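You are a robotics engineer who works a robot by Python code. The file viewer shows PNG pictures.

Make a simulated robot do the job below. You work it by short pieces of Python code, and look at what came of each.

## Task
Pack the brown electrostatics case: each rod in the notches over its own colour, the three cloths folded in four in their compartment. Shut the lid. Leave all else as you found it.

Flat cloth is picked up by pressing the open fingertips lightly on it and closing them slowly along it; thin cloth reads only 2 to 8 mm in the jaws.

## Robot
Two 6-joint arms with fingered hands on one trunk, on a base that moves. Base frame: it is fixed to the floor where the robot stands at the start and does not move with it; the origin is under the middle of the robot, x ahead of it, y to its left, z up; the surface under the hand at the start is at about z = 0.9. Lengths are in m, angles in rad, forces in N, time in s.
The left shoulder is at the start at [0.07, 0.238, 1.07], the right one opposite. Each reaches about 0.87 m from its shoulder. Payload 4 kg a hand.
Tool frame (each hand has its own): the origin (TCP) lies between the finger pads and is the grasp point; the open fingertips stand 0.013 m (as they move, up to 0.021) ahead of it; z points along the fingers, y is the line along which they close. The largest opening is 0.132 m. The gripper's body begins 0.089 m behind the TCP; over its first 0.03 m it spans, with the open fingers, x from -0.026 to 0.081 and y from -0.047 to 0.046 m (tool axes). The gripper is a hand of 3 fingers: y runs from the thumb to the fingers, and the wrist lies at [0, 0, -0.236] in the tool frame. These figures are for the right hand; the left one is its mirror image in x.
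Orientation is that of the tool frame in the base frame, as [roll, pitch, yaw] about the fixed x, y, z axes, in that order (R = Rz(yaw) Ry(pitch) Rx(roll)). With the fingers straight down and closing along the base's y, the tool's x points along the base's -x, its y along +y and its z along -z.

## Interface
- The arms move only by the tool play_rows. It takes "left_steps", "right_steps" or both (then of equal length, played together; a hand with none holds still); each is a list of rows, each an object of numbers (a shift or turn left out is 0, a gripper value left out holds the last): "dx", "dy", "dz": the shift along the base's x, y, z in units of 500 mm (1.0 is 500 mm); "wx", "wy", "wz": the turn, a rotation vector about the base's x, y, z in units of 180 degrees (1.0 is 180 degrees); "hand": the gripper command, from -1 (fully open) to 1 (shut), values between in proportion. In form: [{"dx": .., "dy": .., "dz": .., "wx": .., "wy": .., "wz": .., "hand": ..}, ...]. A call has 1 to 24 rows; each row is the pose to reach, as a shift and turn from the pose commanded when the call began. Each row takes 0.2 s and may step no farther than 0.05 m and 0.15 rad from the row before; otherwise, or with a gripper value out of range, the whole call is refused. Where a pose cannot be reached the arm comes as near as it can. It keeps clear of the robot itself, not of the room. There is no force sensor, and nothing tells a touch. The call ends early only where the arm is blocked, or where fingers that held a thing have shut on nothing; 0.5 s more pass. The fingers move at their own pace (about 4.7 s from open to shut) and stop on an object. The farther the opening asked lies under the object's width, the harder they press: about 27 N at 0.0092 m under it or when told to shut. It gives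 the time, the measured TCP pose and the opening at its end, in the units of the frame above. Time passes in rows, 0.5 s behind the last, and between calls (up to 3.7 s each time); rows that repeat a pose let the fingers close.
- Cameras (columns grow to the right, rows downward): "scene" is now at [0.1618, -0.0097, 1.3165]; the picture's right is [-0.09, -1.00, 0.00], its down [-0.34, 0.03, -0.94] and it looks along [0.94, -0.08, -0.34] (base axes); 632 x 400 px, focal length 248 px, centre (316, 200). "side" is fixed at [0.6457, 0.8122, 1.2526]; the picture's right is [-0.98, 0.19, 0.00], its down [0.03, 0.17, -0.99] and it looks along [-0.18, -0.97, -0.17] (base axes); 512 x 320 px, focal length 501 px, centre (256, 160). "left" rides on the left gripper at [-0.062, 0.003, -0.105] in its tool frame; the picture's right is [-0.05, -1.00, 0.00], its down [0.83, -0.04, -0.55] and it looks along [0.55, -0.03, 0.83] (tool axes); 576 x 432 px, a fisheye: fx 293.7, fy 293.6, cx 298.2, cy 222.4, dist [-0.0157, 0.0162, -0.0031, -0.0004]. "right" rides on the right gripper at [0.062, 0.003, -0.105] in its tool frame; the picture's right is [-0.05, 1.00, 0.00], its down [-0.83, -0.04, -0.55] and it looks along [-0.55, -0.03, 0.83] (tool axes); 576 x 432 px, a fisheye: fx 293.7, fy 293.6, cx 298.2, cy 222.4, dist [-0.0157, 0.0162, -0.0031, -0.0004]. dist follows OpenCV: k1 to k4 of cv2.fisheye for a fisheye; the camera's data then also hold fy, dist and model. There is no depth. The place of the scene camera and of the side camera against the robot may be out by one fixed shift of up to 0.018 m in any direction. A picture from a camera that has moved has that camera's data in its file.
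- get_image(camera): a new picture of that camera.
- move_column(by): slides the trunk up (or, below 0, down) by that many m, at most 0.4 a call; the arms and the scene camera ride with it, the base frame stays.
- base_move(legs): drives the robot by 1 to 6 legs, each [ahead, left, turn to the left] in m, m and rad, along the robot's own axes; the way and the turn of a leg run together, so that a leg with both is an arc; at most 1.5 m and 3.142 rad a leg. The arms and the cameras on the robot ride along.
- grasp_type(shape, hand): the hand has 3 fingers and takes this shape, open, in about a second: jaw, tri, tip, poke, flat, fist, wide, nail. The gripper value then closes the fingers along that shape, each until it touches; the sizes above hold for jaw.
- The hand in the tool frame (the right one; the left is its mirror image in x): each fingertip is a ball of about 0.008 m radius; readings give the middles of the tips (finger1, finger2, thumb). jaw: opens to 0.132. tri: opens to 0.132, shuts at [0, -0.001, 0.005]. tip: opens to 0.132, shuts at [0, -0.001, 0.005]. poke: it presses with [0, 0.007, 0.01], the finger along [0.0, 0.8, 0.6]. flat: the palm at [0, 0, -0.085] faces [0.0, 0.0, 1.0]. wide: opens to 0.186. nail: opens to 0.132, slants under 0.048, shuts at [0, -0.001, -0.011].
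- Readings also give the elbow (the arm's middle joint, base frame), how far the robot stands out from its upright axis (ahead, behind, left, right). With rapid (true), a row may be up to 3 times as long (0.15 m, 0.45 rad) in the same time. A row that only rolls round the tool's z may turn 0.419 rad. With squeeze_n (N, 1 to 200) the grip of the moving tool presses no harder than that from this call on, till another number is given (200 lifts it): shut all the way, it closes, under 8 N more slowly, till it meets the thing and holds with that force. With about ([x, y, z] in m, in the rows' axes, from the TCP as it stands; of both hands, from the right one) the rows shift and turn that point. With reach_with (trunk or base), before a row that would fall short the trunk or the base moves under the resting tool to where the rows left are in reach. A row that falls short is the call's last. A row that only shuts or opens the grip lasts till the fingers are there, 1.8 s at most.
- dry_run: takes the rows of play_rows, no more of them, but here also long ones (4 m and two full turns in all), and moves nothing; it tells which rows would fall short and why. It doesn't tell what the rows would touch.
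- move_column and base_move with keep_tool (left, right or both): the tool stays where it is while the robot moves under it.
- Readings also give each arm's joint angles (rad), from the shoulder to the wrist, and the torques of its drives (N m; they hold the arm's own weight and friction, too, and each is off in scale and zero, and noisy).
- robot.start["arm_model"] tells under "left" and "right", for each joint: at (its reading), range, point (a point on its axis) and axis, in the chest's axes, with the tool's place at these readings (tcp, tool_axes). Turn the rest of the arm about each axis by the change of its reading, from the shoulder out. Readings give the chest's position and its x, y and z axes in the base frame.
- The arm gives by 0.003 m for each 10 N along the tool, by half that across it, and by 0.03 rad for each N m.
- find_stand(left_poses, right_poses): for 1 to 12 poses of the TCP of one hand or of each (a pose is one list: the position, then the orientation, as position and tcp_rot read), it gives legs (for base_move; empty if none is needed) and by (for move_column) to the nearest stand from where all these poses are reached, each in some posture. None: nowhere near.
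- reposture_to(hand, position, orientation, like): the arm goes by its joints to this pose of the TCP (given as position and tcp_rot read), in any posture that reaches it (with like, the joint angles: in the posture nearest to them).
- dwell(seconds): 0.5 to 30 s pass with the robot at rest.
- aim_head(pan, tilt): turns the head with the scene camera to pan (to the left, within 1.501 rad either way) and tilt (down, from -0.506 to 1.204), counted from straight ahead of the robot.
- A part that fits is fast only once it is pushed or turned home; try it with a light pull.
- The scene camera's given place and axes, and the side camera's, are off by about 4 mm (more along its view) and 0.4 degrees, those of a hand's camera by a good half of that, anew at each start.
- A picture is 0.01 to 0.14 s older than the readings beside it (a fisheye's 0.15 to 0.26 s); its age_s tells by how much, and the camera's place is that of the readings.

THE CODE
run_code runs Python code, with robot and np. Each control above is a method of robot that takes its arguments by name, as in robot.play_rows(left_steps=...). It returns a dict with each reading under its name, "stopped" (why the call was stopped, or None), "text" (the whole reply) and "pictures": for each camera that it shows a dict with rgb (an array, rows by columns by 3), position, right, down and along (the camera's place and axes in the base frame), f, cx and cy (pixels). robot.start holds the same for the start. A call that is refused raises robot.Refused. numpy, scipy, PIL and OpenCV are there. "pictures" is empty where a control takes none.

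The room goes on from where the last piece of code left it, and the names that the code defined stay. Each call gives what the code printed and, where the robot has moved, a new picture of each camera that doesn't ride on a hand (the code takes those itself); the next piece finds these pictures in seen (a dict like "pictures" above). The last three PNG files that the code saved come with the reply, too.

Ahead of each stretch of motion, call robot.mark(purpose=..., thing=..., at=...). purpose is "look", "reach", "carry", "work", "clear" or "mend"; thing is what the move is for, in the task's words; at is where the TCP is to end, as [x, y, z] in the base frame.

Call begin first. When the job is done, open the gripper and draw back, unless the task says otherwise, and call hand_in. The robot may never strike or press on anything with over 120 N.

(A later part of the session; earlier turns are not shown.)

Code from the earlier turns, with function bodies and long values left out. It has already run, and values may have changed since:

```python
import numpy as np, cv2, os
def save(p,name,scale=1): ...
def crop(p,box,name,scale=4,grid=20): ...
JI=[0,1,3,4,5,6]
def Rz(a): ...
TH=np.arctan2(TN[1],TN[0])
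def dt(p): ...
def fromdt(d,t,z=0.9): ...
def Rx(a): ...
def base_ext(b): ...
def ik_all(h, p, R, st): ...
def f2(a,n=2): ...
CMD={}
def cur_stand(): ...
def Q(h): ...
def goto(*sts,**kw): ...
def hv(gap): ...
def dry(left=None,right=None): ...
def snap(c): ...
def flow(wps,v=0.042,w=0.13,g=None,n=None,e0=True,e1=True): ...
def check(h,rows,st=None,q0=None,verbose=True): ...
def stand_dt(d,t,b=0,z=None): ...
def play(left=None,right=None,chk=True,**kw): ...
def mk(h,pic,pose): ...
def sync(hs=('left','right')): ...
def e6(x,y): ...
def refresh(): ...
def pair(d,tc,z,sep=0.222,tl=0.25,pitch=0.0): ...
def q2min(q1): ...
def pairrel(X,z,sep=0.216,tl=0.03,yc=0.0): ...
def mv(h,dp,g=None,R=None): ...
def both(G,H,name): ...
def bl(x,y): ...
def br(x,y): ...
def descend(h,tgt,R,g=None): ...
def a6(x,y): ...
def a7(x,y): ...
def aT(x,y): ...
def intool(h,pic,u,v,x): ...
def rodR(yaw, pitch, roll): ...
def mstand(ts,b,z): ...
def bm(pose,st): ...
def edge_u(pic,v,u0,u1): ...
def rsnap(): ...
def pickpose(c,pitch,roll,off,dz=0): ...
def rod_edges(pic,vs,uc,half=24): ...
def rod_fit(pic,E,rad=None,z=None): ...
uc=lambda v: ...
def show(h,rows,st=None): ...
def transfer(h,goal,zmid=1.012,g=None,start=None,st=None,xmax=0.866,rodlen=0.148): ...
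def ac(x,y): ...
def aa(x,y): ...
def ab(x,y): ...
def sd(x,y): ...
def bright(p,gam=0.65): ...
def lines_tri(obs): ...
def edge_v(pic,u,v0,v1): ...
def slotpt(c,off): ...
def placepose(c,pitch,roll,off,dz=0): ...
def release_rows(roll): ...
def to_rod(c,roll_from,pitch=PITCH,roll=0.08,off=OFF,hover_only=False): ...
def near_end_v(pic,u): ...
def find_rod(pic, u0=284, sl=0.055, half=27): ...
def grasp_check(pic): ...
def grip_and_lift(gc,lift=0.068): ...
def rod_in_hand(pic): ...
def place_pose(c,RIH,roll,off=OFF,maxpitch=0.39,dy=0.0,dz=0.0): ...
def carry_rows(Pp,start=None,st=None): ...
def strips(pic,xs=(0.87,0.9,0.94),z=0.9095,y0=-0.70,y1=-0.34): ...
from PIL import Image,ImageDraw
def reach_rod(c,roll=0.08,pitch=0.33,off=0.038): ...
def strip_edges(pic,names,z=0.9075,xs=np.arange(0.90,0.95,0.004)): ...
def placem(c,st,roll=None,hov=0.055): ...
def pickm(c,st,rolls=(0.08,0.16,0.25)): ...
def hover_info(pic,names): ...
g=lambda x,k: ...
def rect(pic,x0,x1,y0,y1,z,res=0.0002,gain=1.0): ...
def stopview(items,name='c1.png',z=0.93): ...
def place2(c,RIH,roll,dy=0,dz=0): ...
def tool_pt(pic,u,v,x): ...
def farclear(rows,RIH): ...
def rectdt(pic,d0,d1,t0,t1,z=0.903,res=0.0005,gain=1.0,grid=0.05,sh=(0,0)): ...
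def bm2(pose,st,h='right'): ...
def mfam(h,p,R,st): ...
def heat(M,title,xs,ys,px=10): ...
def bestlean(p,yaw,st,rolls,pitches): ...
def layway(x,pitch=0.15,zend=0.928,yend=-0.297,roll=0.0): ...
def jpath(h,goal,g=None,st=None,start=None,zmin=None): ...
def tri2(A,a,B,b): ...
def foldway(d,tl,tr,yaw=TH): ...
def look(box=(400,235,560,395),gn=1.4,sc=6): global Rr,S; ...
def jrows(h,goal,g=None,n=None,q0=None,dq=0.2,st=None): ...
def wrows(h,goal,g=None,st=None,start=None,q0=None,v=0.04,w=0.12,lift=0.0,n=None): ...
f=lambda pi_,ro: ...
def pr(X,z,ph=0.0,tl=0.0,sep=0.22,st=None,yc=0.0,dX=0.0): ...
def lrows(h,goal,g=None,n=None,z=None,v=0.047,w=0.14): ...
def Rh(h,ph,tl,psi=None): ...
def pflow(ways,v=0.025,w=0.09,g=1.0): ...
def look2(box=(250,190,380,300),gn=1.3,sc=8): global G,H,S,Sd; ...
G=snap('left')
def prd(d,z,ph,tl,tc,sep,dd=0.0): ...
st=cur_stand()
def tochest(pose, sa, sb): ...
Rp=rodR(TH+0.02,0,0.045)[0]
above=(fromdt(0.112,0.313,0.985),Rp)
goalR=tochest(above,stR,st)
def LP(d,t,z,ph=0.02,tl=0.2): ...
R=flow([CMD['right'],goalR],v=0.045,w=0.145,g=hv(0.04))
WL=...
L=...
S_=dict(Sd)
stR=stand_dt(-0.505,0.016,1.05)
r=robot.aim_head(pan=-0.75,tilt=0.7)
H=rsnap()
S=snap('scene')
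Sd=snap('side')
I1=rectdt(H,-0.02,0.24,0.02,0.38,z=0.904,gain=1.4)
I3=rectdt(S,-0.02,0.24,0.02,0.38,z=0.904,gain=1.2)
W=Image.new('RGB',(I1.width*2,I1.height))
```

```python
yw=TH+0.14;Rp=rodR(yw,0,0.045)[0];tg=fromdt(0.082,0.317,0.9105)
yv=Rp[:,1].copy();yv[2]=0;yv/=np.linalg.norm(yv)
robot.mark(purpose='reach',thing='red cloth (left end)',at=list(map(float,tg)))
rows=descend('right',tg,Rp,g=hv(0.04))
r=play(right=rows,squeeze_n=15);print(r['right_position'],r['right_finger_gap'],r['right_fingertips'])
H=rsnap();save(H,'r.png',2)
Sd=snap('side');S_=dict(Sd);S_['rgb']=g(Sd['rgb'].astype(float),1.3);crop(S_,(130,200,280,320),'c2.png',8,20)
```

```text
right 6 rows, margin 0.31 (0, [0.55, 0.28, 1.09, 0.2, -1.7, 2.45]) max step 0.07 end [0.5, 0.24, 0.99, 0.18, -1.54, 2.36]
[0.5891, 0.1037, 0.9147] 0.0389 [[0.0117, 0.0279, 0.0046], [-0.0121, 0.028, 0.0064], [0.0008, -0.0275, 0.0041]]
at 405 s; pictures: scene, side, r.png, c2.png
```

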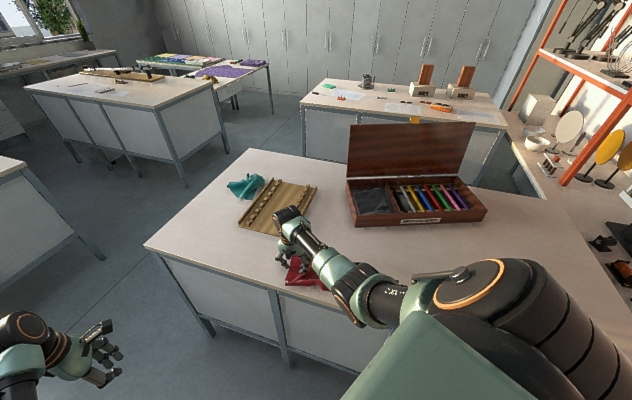

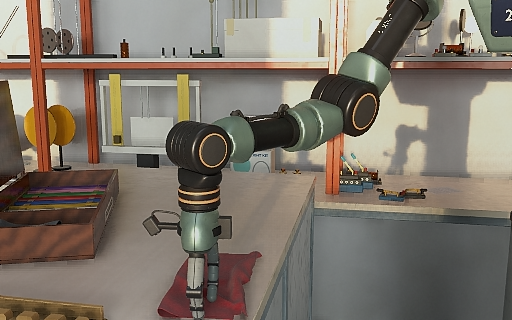

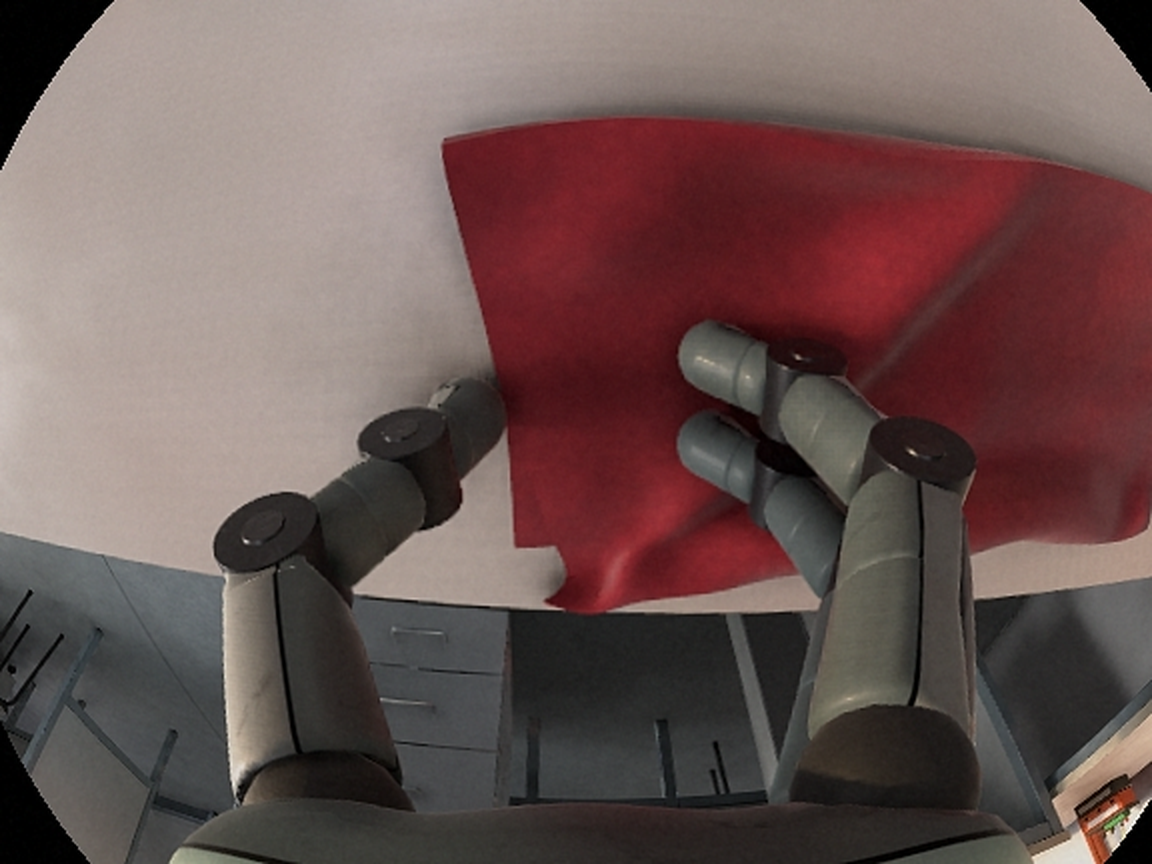

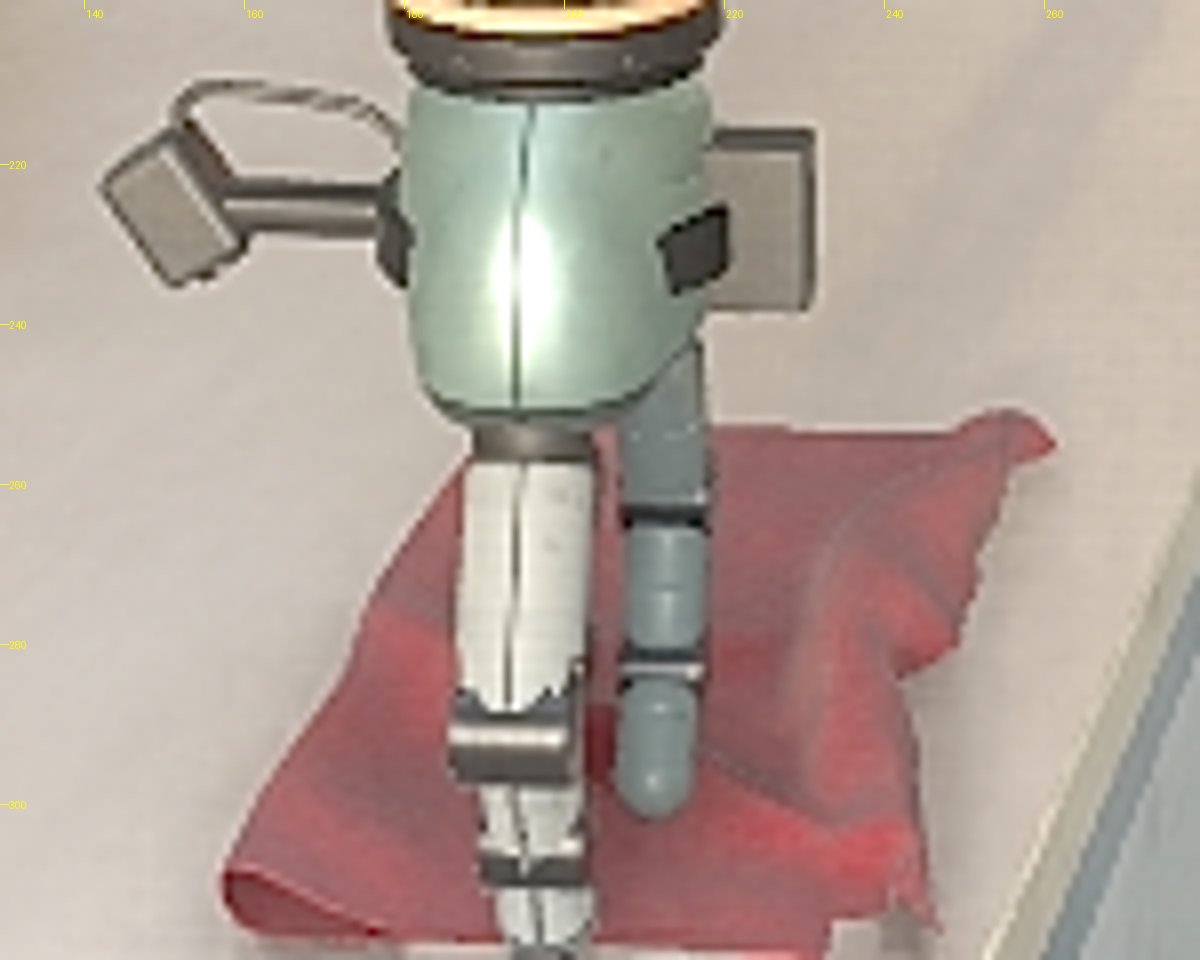

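```python
robot.mark(purpose='work',thing='red cloth (second fold)',at=list(map(float,tg+0.02*yv+[0,0,0.055])))
rows=[(tg+yv*(0.04-gp)/2,Rp,hv(gp)) for gp in np.arange(0.035,0.009,-0.005)]+[(tg+yv*0.018,Rp,1.0),(tg+yv*0.018,Rp,1.0)]
p1=tg+yv*0.018
rows+=[(p1+[0,0,dz]+yv*k,Rp,1.0) for dz,k in((0.008,0),(0.022,0.001),(0.04,0.004),(0.055,0.01))]
r=play(right=rows,squeeze_n=15);print(r['right_position'],r['right_finger_gap'],r['right_fingertips'])
H=rsnap();save(H,'r.png',2)
Sd=snap('side');S_=dict(Sd);S_['rgb']=g(Sd['rgb'].astype(float),1.3);crop(S_,(130,200,280,320),'c2.png',8,20)
```

```text
right 12 rows, margin 0.28 (11, [0.41, 0.33, 1.27, 0.27, -1.73, 2.39]) max step 0.07 end [0.41, 0.33, 1.27, 0.27, -1.73, 2.39]
[0.5824, 0.0754, 0.9663] 0.0041 [[0.0121, 0.007, 0.0036], [-0.0122, 0.0056, 0.0035], [0.0002, -0.0067, 0.0025]]
at 408 s; pictures: scene, side, r.png, c2.png
```

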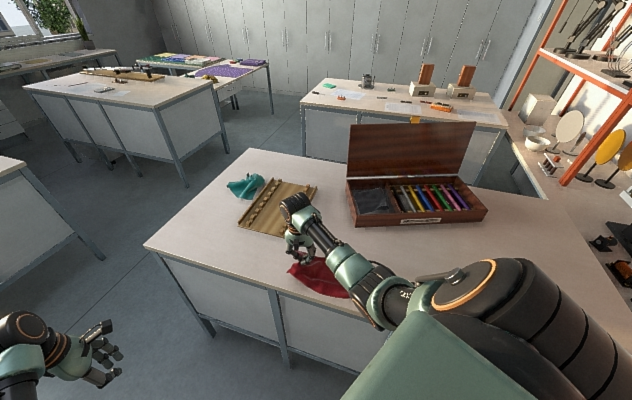

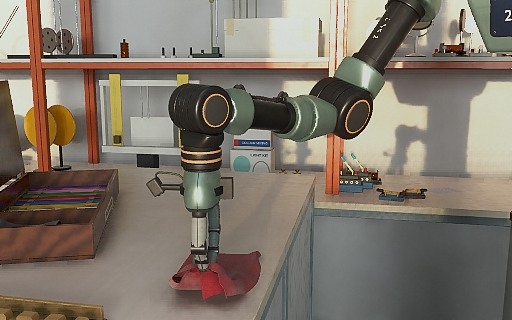

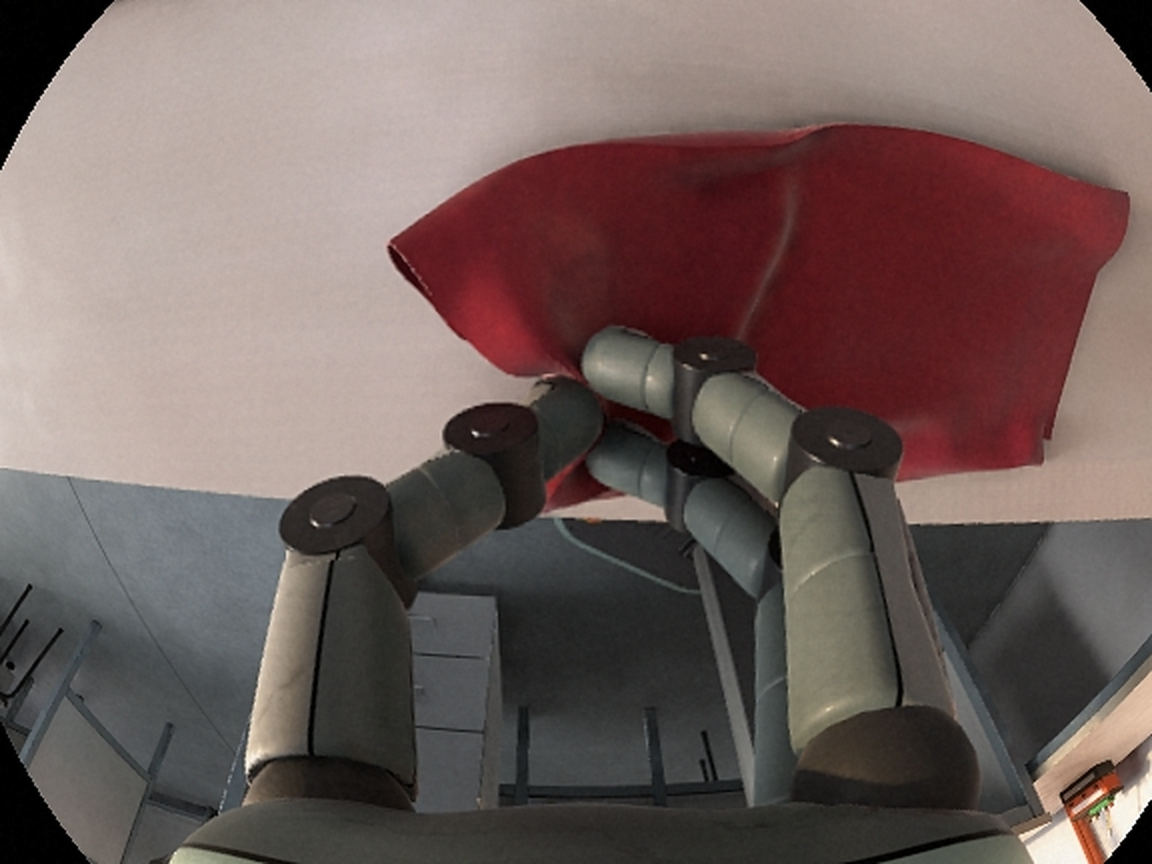

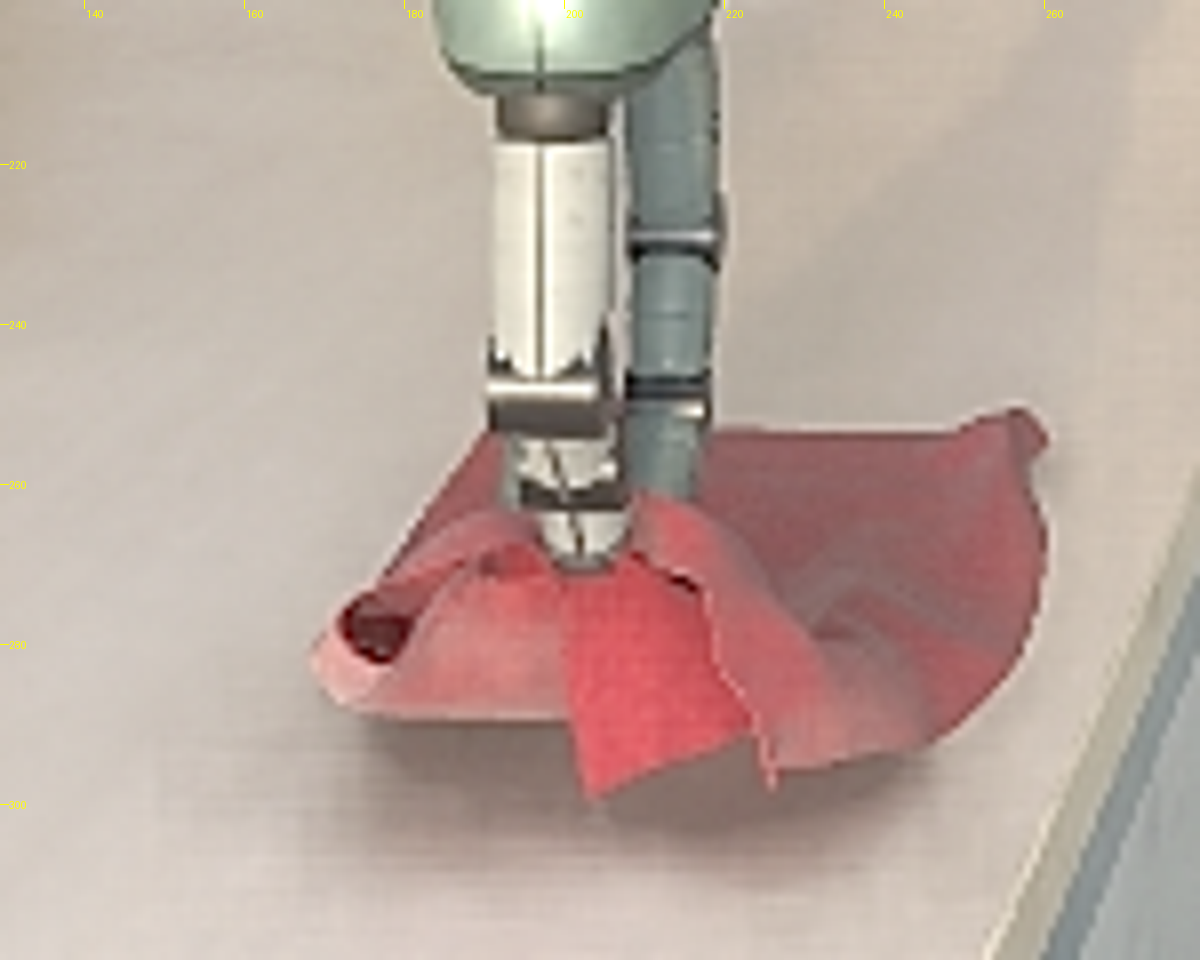

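```python
def FP(d,t,z,yw,roll): return (fromdt(d,t,z),rodR(TH+yw,0,roll)[0])
mid=0.209;re=0.080
W=[CMD['right'],FP(0.091,mid+0.047,0.994,0.12,-0.03),FP(0.096,mid+0.007,1.006,0.09,-0.15),FP(0.10,mid-0.033,0.999,0.06,-0.3),FP(0.103,mid-0.063,0.98,0.04,-0.45),FP(0.105,re+0.047,0.957,0.02,-0.55)]
rows=flow(W,v=0.022,w=0.09,g=1.0)
robot.mark(purpose='work',thing='red cloth (second fold)',at=list(map(float,fromdt(0.107,re+0.025,0.931))))
r=play(right=rows);print(r['right_position'],r['right_finger_gap'])
H=rsnap();save(H,'r.png',2)
Sd=snap('side');S_=dict(Sd);S_['rgb']=g(Sd['rgb'].astype(float),1.3);crop(S_,(150,200,290,310),'c2.png',8,20)
S=snap('scene');S_=dict(S);S_['rgb']=g(S['rgb'].astype(float),1.3);crop(S_,(270,220,400,320),'c1.png',8,20)
```

```text
right 11 rows, margin 0.24 (1, [0.34, 0.41, 1.41, 0.39, -1.77, 2.44]) max step 0.26 end [-0.61, 1.19, 1.64, 1.62, -0.53, 2.34]
[0.5386, -0.0821, 0.9573] 0.0039
at 412 s; pictures: scene, side, r.png, c2.png, c1.png
```

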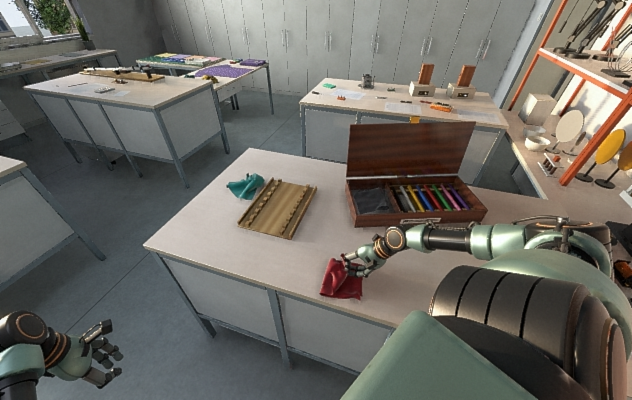

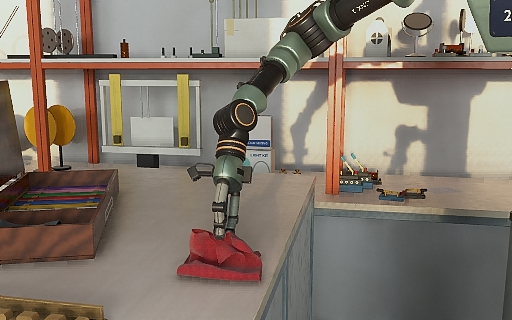

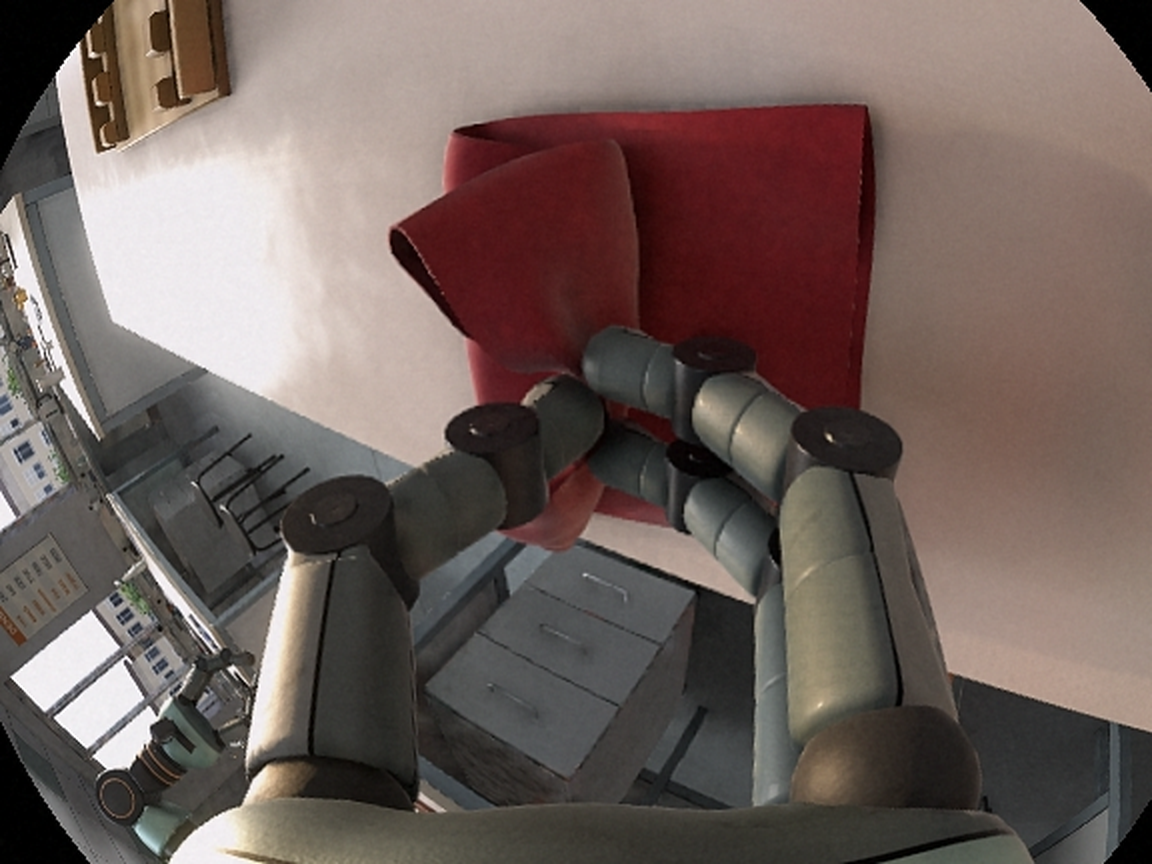

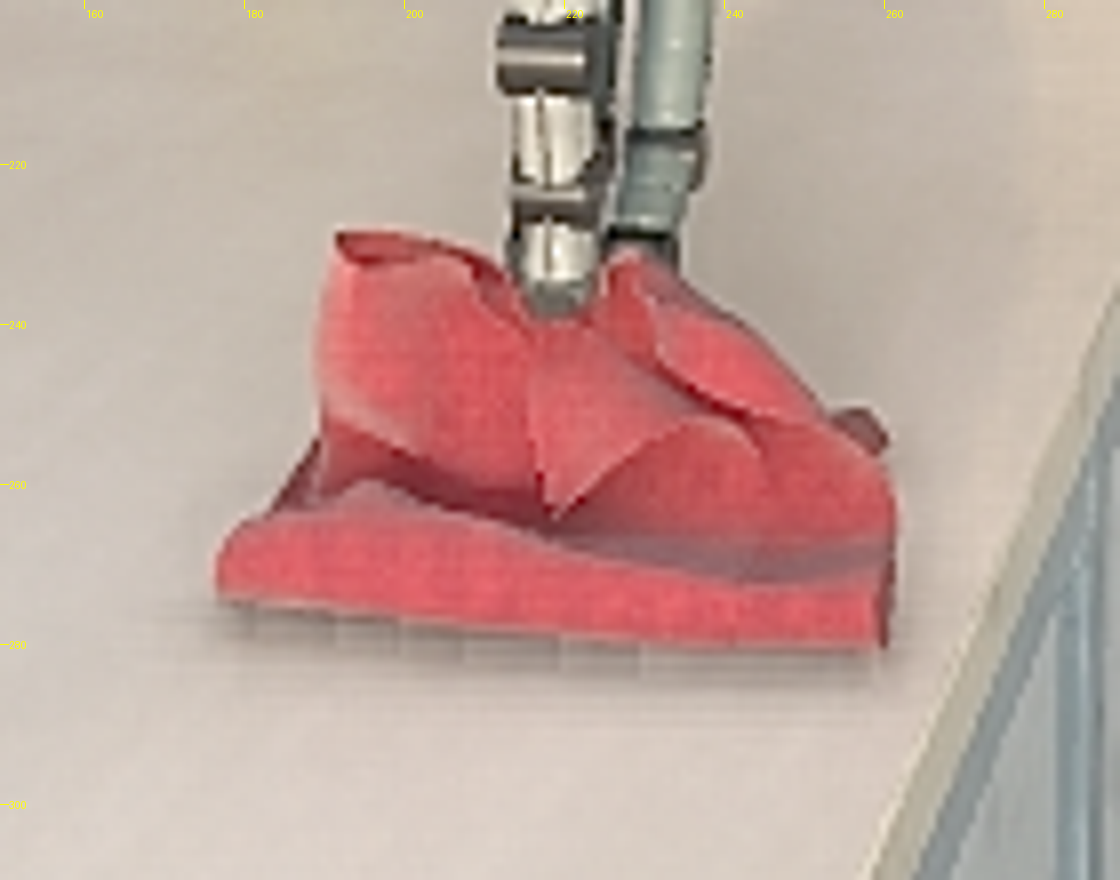

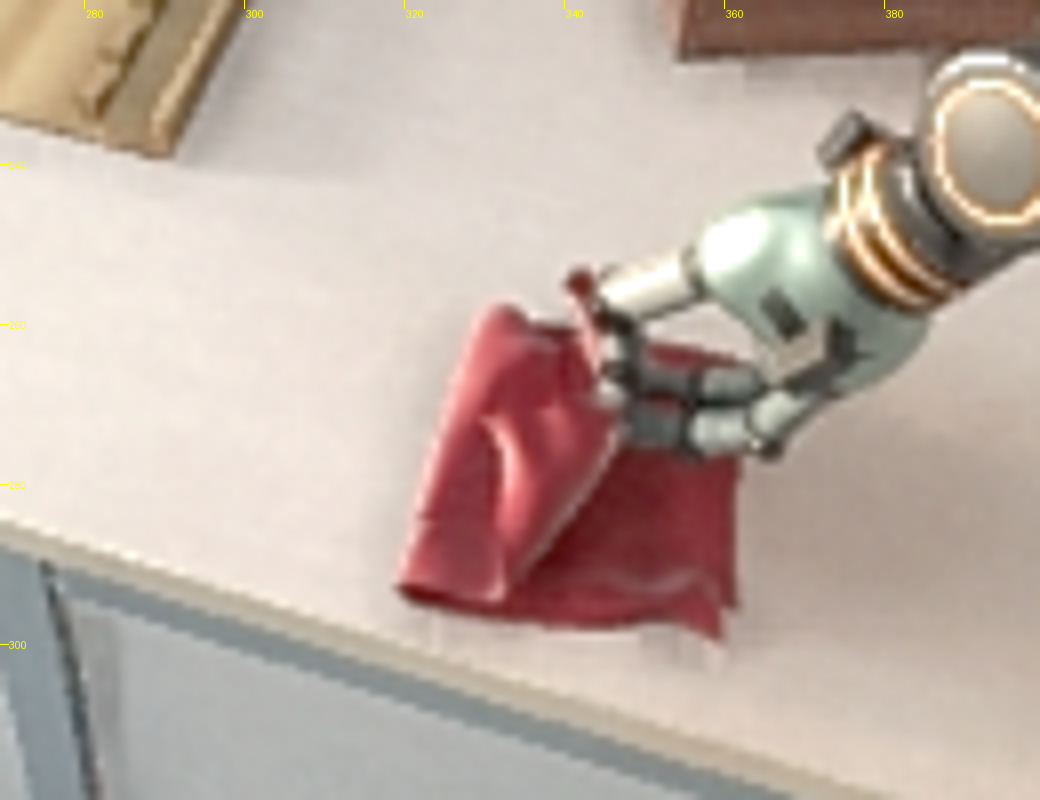

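```python
W=[CMD['right'],FP(0.105,re+0.032,0.942,0.04,-0.58),FP(0.105,re+0.02,0.931,0.05,-0.6)]
rows=flow(W,v=0.012,w=0.09,g=1.0)
r=play(right=rows);print(r['right_position'],r['right_finger_gap'])
def view3(sbox=(150,200,290,310),cbox=(290,235,400,320),rng=(-0.02,0.24,0.0,0.30),z=0.906):
    global H,S,Sd
    H=rsnap();save(H,'r.png',2)
    Sd=snap('side');S=snap('scene')
    S_=dict(Sd);S_['rgb']=g(Sd['rgb'].astype(float),1.3);crop(S_,sbox,'c2.png',7,20)
    S_=dict(S);S_['rgb']=g(S['rgb'].astype(float),1.3);crop(S_,cbox,'c1.png',8,20)
    A=Image.open('c2.png');B=Image.open('c1.png');W_=Image.new('RGB',(A.width+B.width,max(A.height,B.height)));W_.paste(A,(0,0));W_.paste(B,(A.width,0));W_.save('c2.png')
    I1=rectdt(H,*rng,z=z,gain=1.5);I3=rectdt(S,*rng,z=z,gain=1.2)
    W_=Image.new('RGB',(I1.width*2,I1.height));W_.paste(I1,(0,0));W_.paste(I3,(I1.width,0));W_.save('c1.png')
view3()
```

```text
right 5 rows, margin 0.39 (0, [-0.61, 1.18, 1.63, 1.64, -0.53, 2.3]) max step 0.09 end [-0.62, 1.12, 1.53, 1.84, -0.52, 2.0]
[0.5283, -0.1073, 0.9315] 0.0039
at 413 s; pictures: scene, side, r.png, c2.png, c1.png
```

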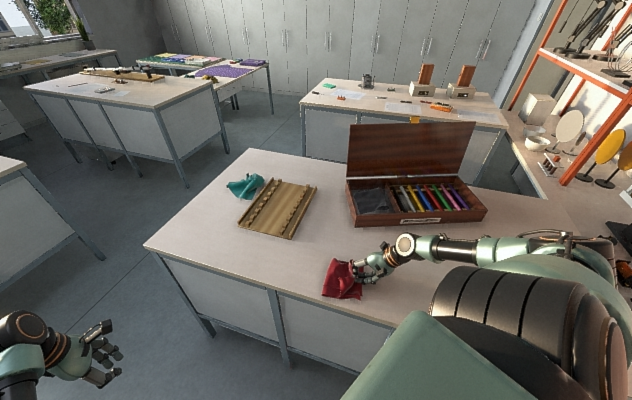

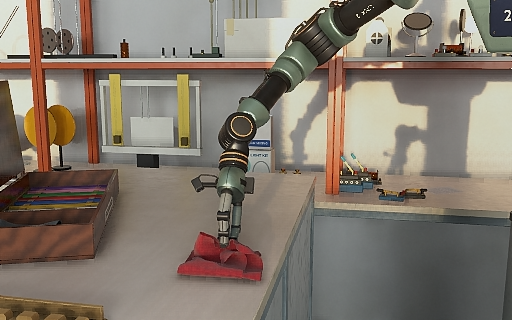

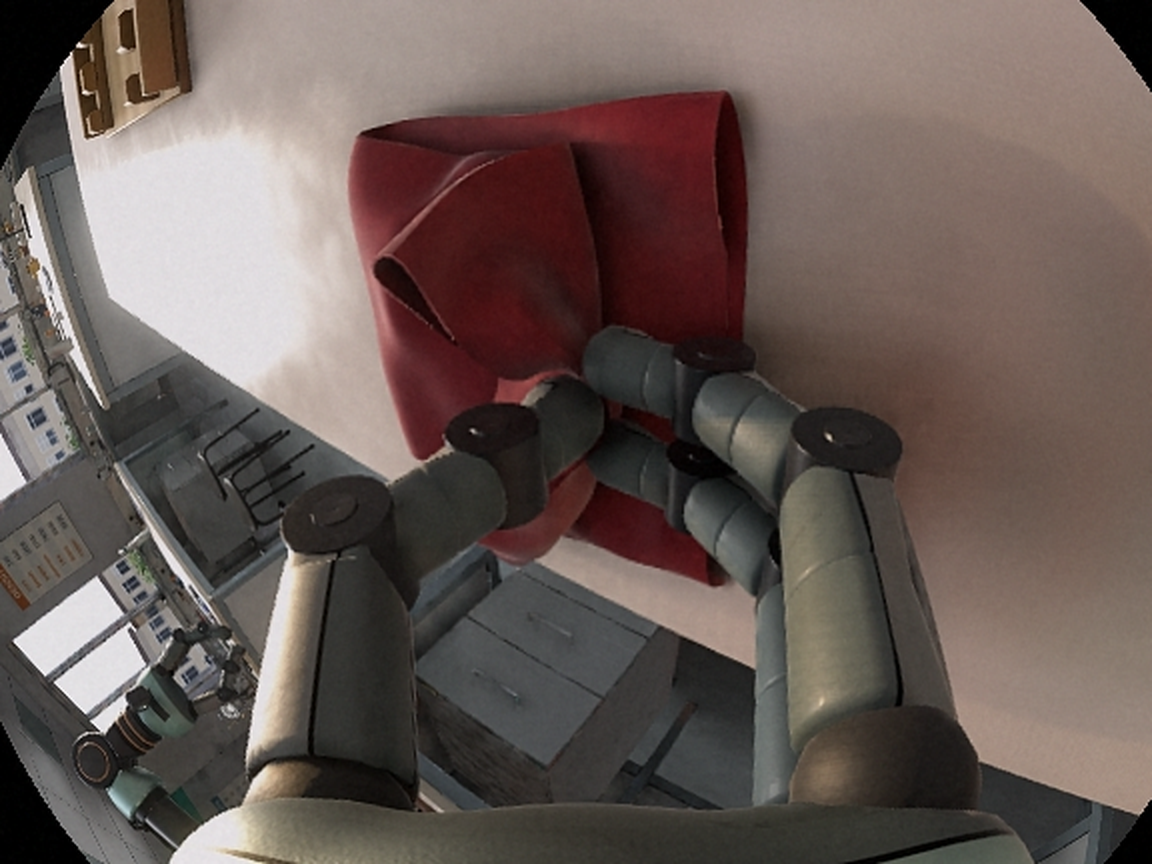

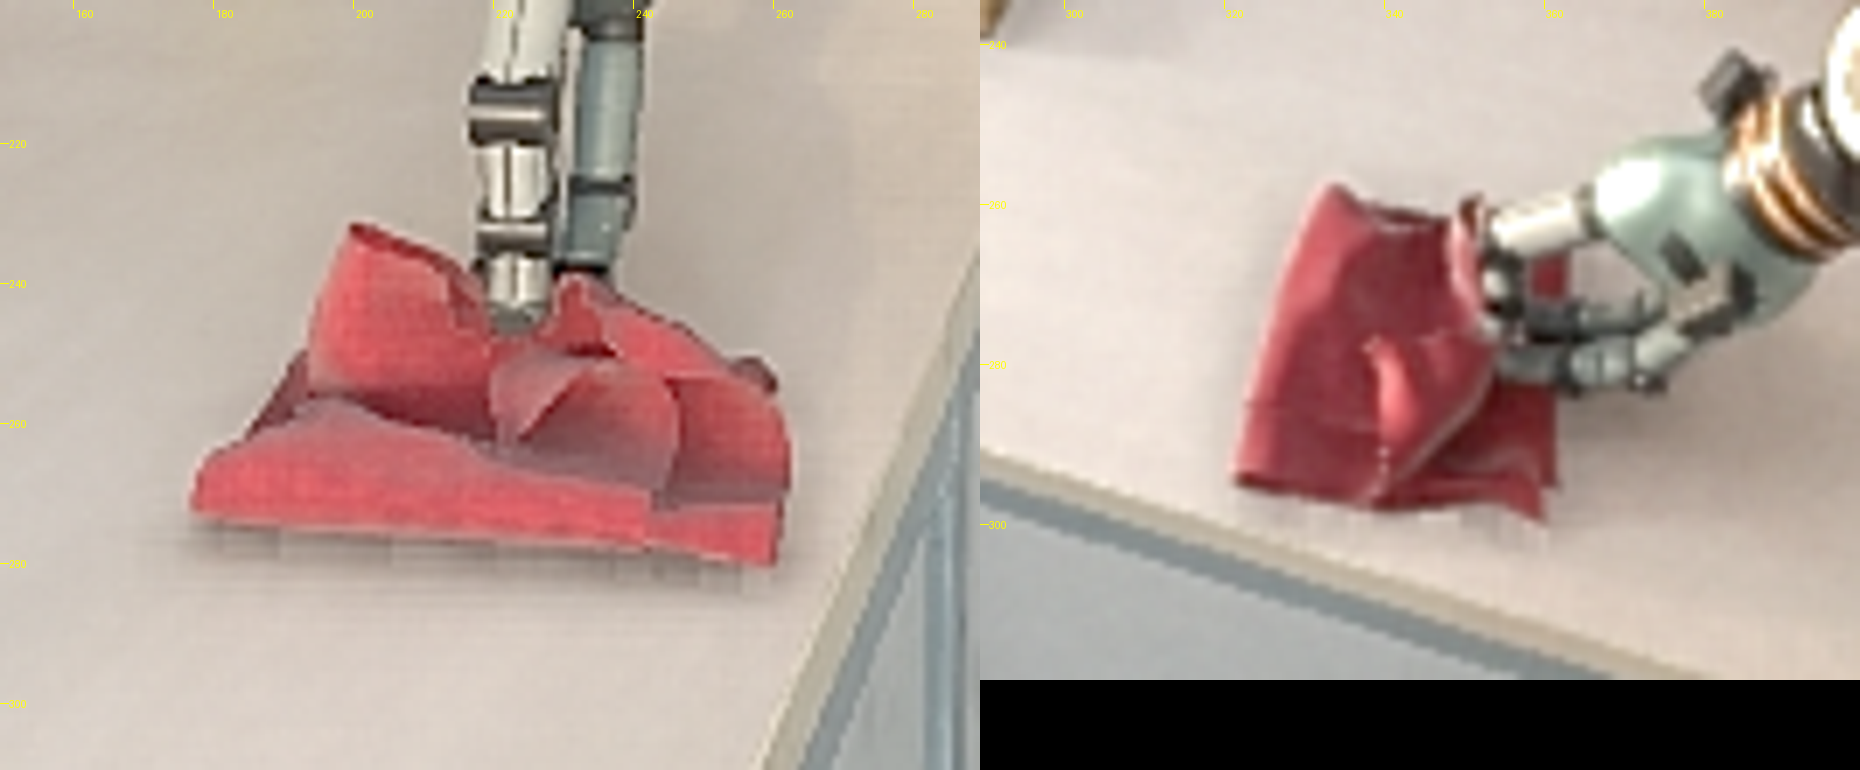

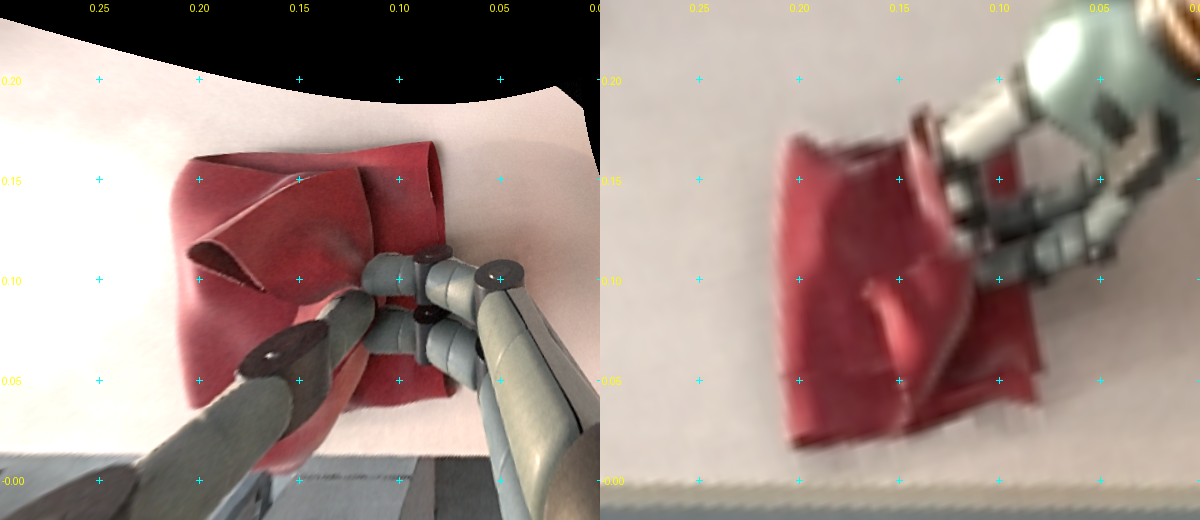

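```python
robot.mark(purpose='clear',thing='red cloth',at=list(map(float,fromdt(0.115,0.075,0.975))))
p0,R0=CMD['right']
W=[CMD['right'],FP(0.106,re+0.0,0.930,0.05,-0.52),FP(0.108,re-0.018,0.933,0.05,-0.42),FP(0.113,re-0.022,0.955,0.05,-0.33),FP(0.115,re-0.005,0.98,0.05,-0.25)]
rows=[(p0,R0,hv(0.024))]+flow(W,v=0.014,w=0.07,g=hv(0.024))
for w in W: print(round(bm2(w,cur_stand()),2),end=' ')
q=check('right',rows);print(dry(right=rows)[:300])
q=Q('right')
for x in rows:
    q=min(ik_all('right',x[0],x[1],cur_stand()),key=lambda o:np.abs(o-q).max());print(f2(q[JI]))
```

```text
0.46 0.38 0.29 -1 -1 right row 6 no ik [0.52, -0.149, 0.957]
right hand would fall short: row 7, 8, 9, 10 (row 7: the arm can't take that pose from this posture; short by 0.01 m and 0.035 rad; the last pose is in reach with the trunk moved by -0.55 m; with reach_with the robot looks for a place from which the rows are in reach)
right fingertips at the last po
[-0.62, 1.12, 1.53, 1.84, -0.52, 2.0]
[-0.64, 1.13, 1.54, 1.83, -0.52, 2.02]
[-0.68, 1.18, 1.56, 1.8, -0.51, 2.08]
[-0.72, 1.23, 1.58, 1.75, -0.5, 2.17]
[-0.76, 1.29, 1.6, 1.69, -0.5, 2.28]
[-0.84, 1.42, 1.64, 1.73, -0.44, 2.36]
Traceback (most recent call last):
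  File "code190", line 9, in <module>
    q=min(ik_all('right',x[0],x[1],cur_stand()),key=lambda o:np.abs(o-q).max());print(f2(q[JI]))
ValueError: min() iterable argument is empty
at 413 s; pictures: scene, side
```

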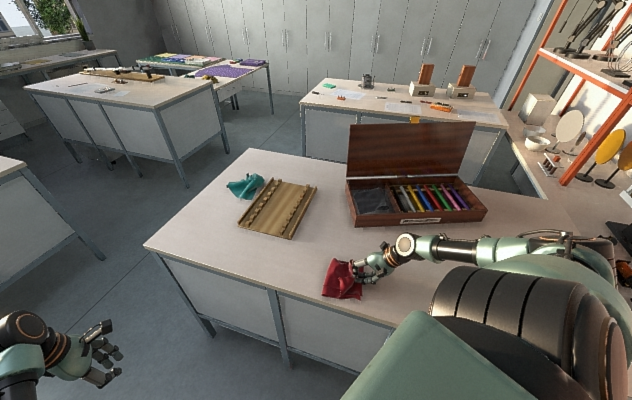

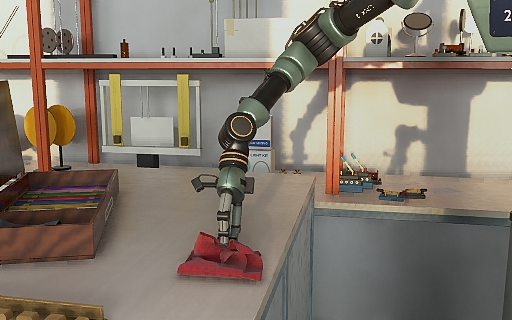

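```python
W=[CMD['right'],FP(0.108,re+0.0,0.931,0.05,-0.58),FP(0.113,re-0.016,0.932,0.05,-0.54),FP(0.125,re-0.022,0.94,0.05,-0.48)]
rows=[(p0,R0,hv(0.024))]+flow(W,v=0.014,w=0.07,g=hv(0.024))
robot.mark(purpose='clear',thing='red cloth',at=list(map(float,W[-1][0])))
r=play(right=rows);print(r['right_position'],r['right_finger_gap'])
view3()
```

```text
right 7 rows, margin 0.25 (6, [-0.79, 1.32, 1.53, 2.0, -0.46, 1.99]) max step 0.06 end [-0.79, 1.32, 1.53, 2.0, -0.46, 1.99]
[0.5312, -0.1525, 0.9409] 0.0231
at 416 s; pictures: scene, side, r.png, c2.png, c1.png
```

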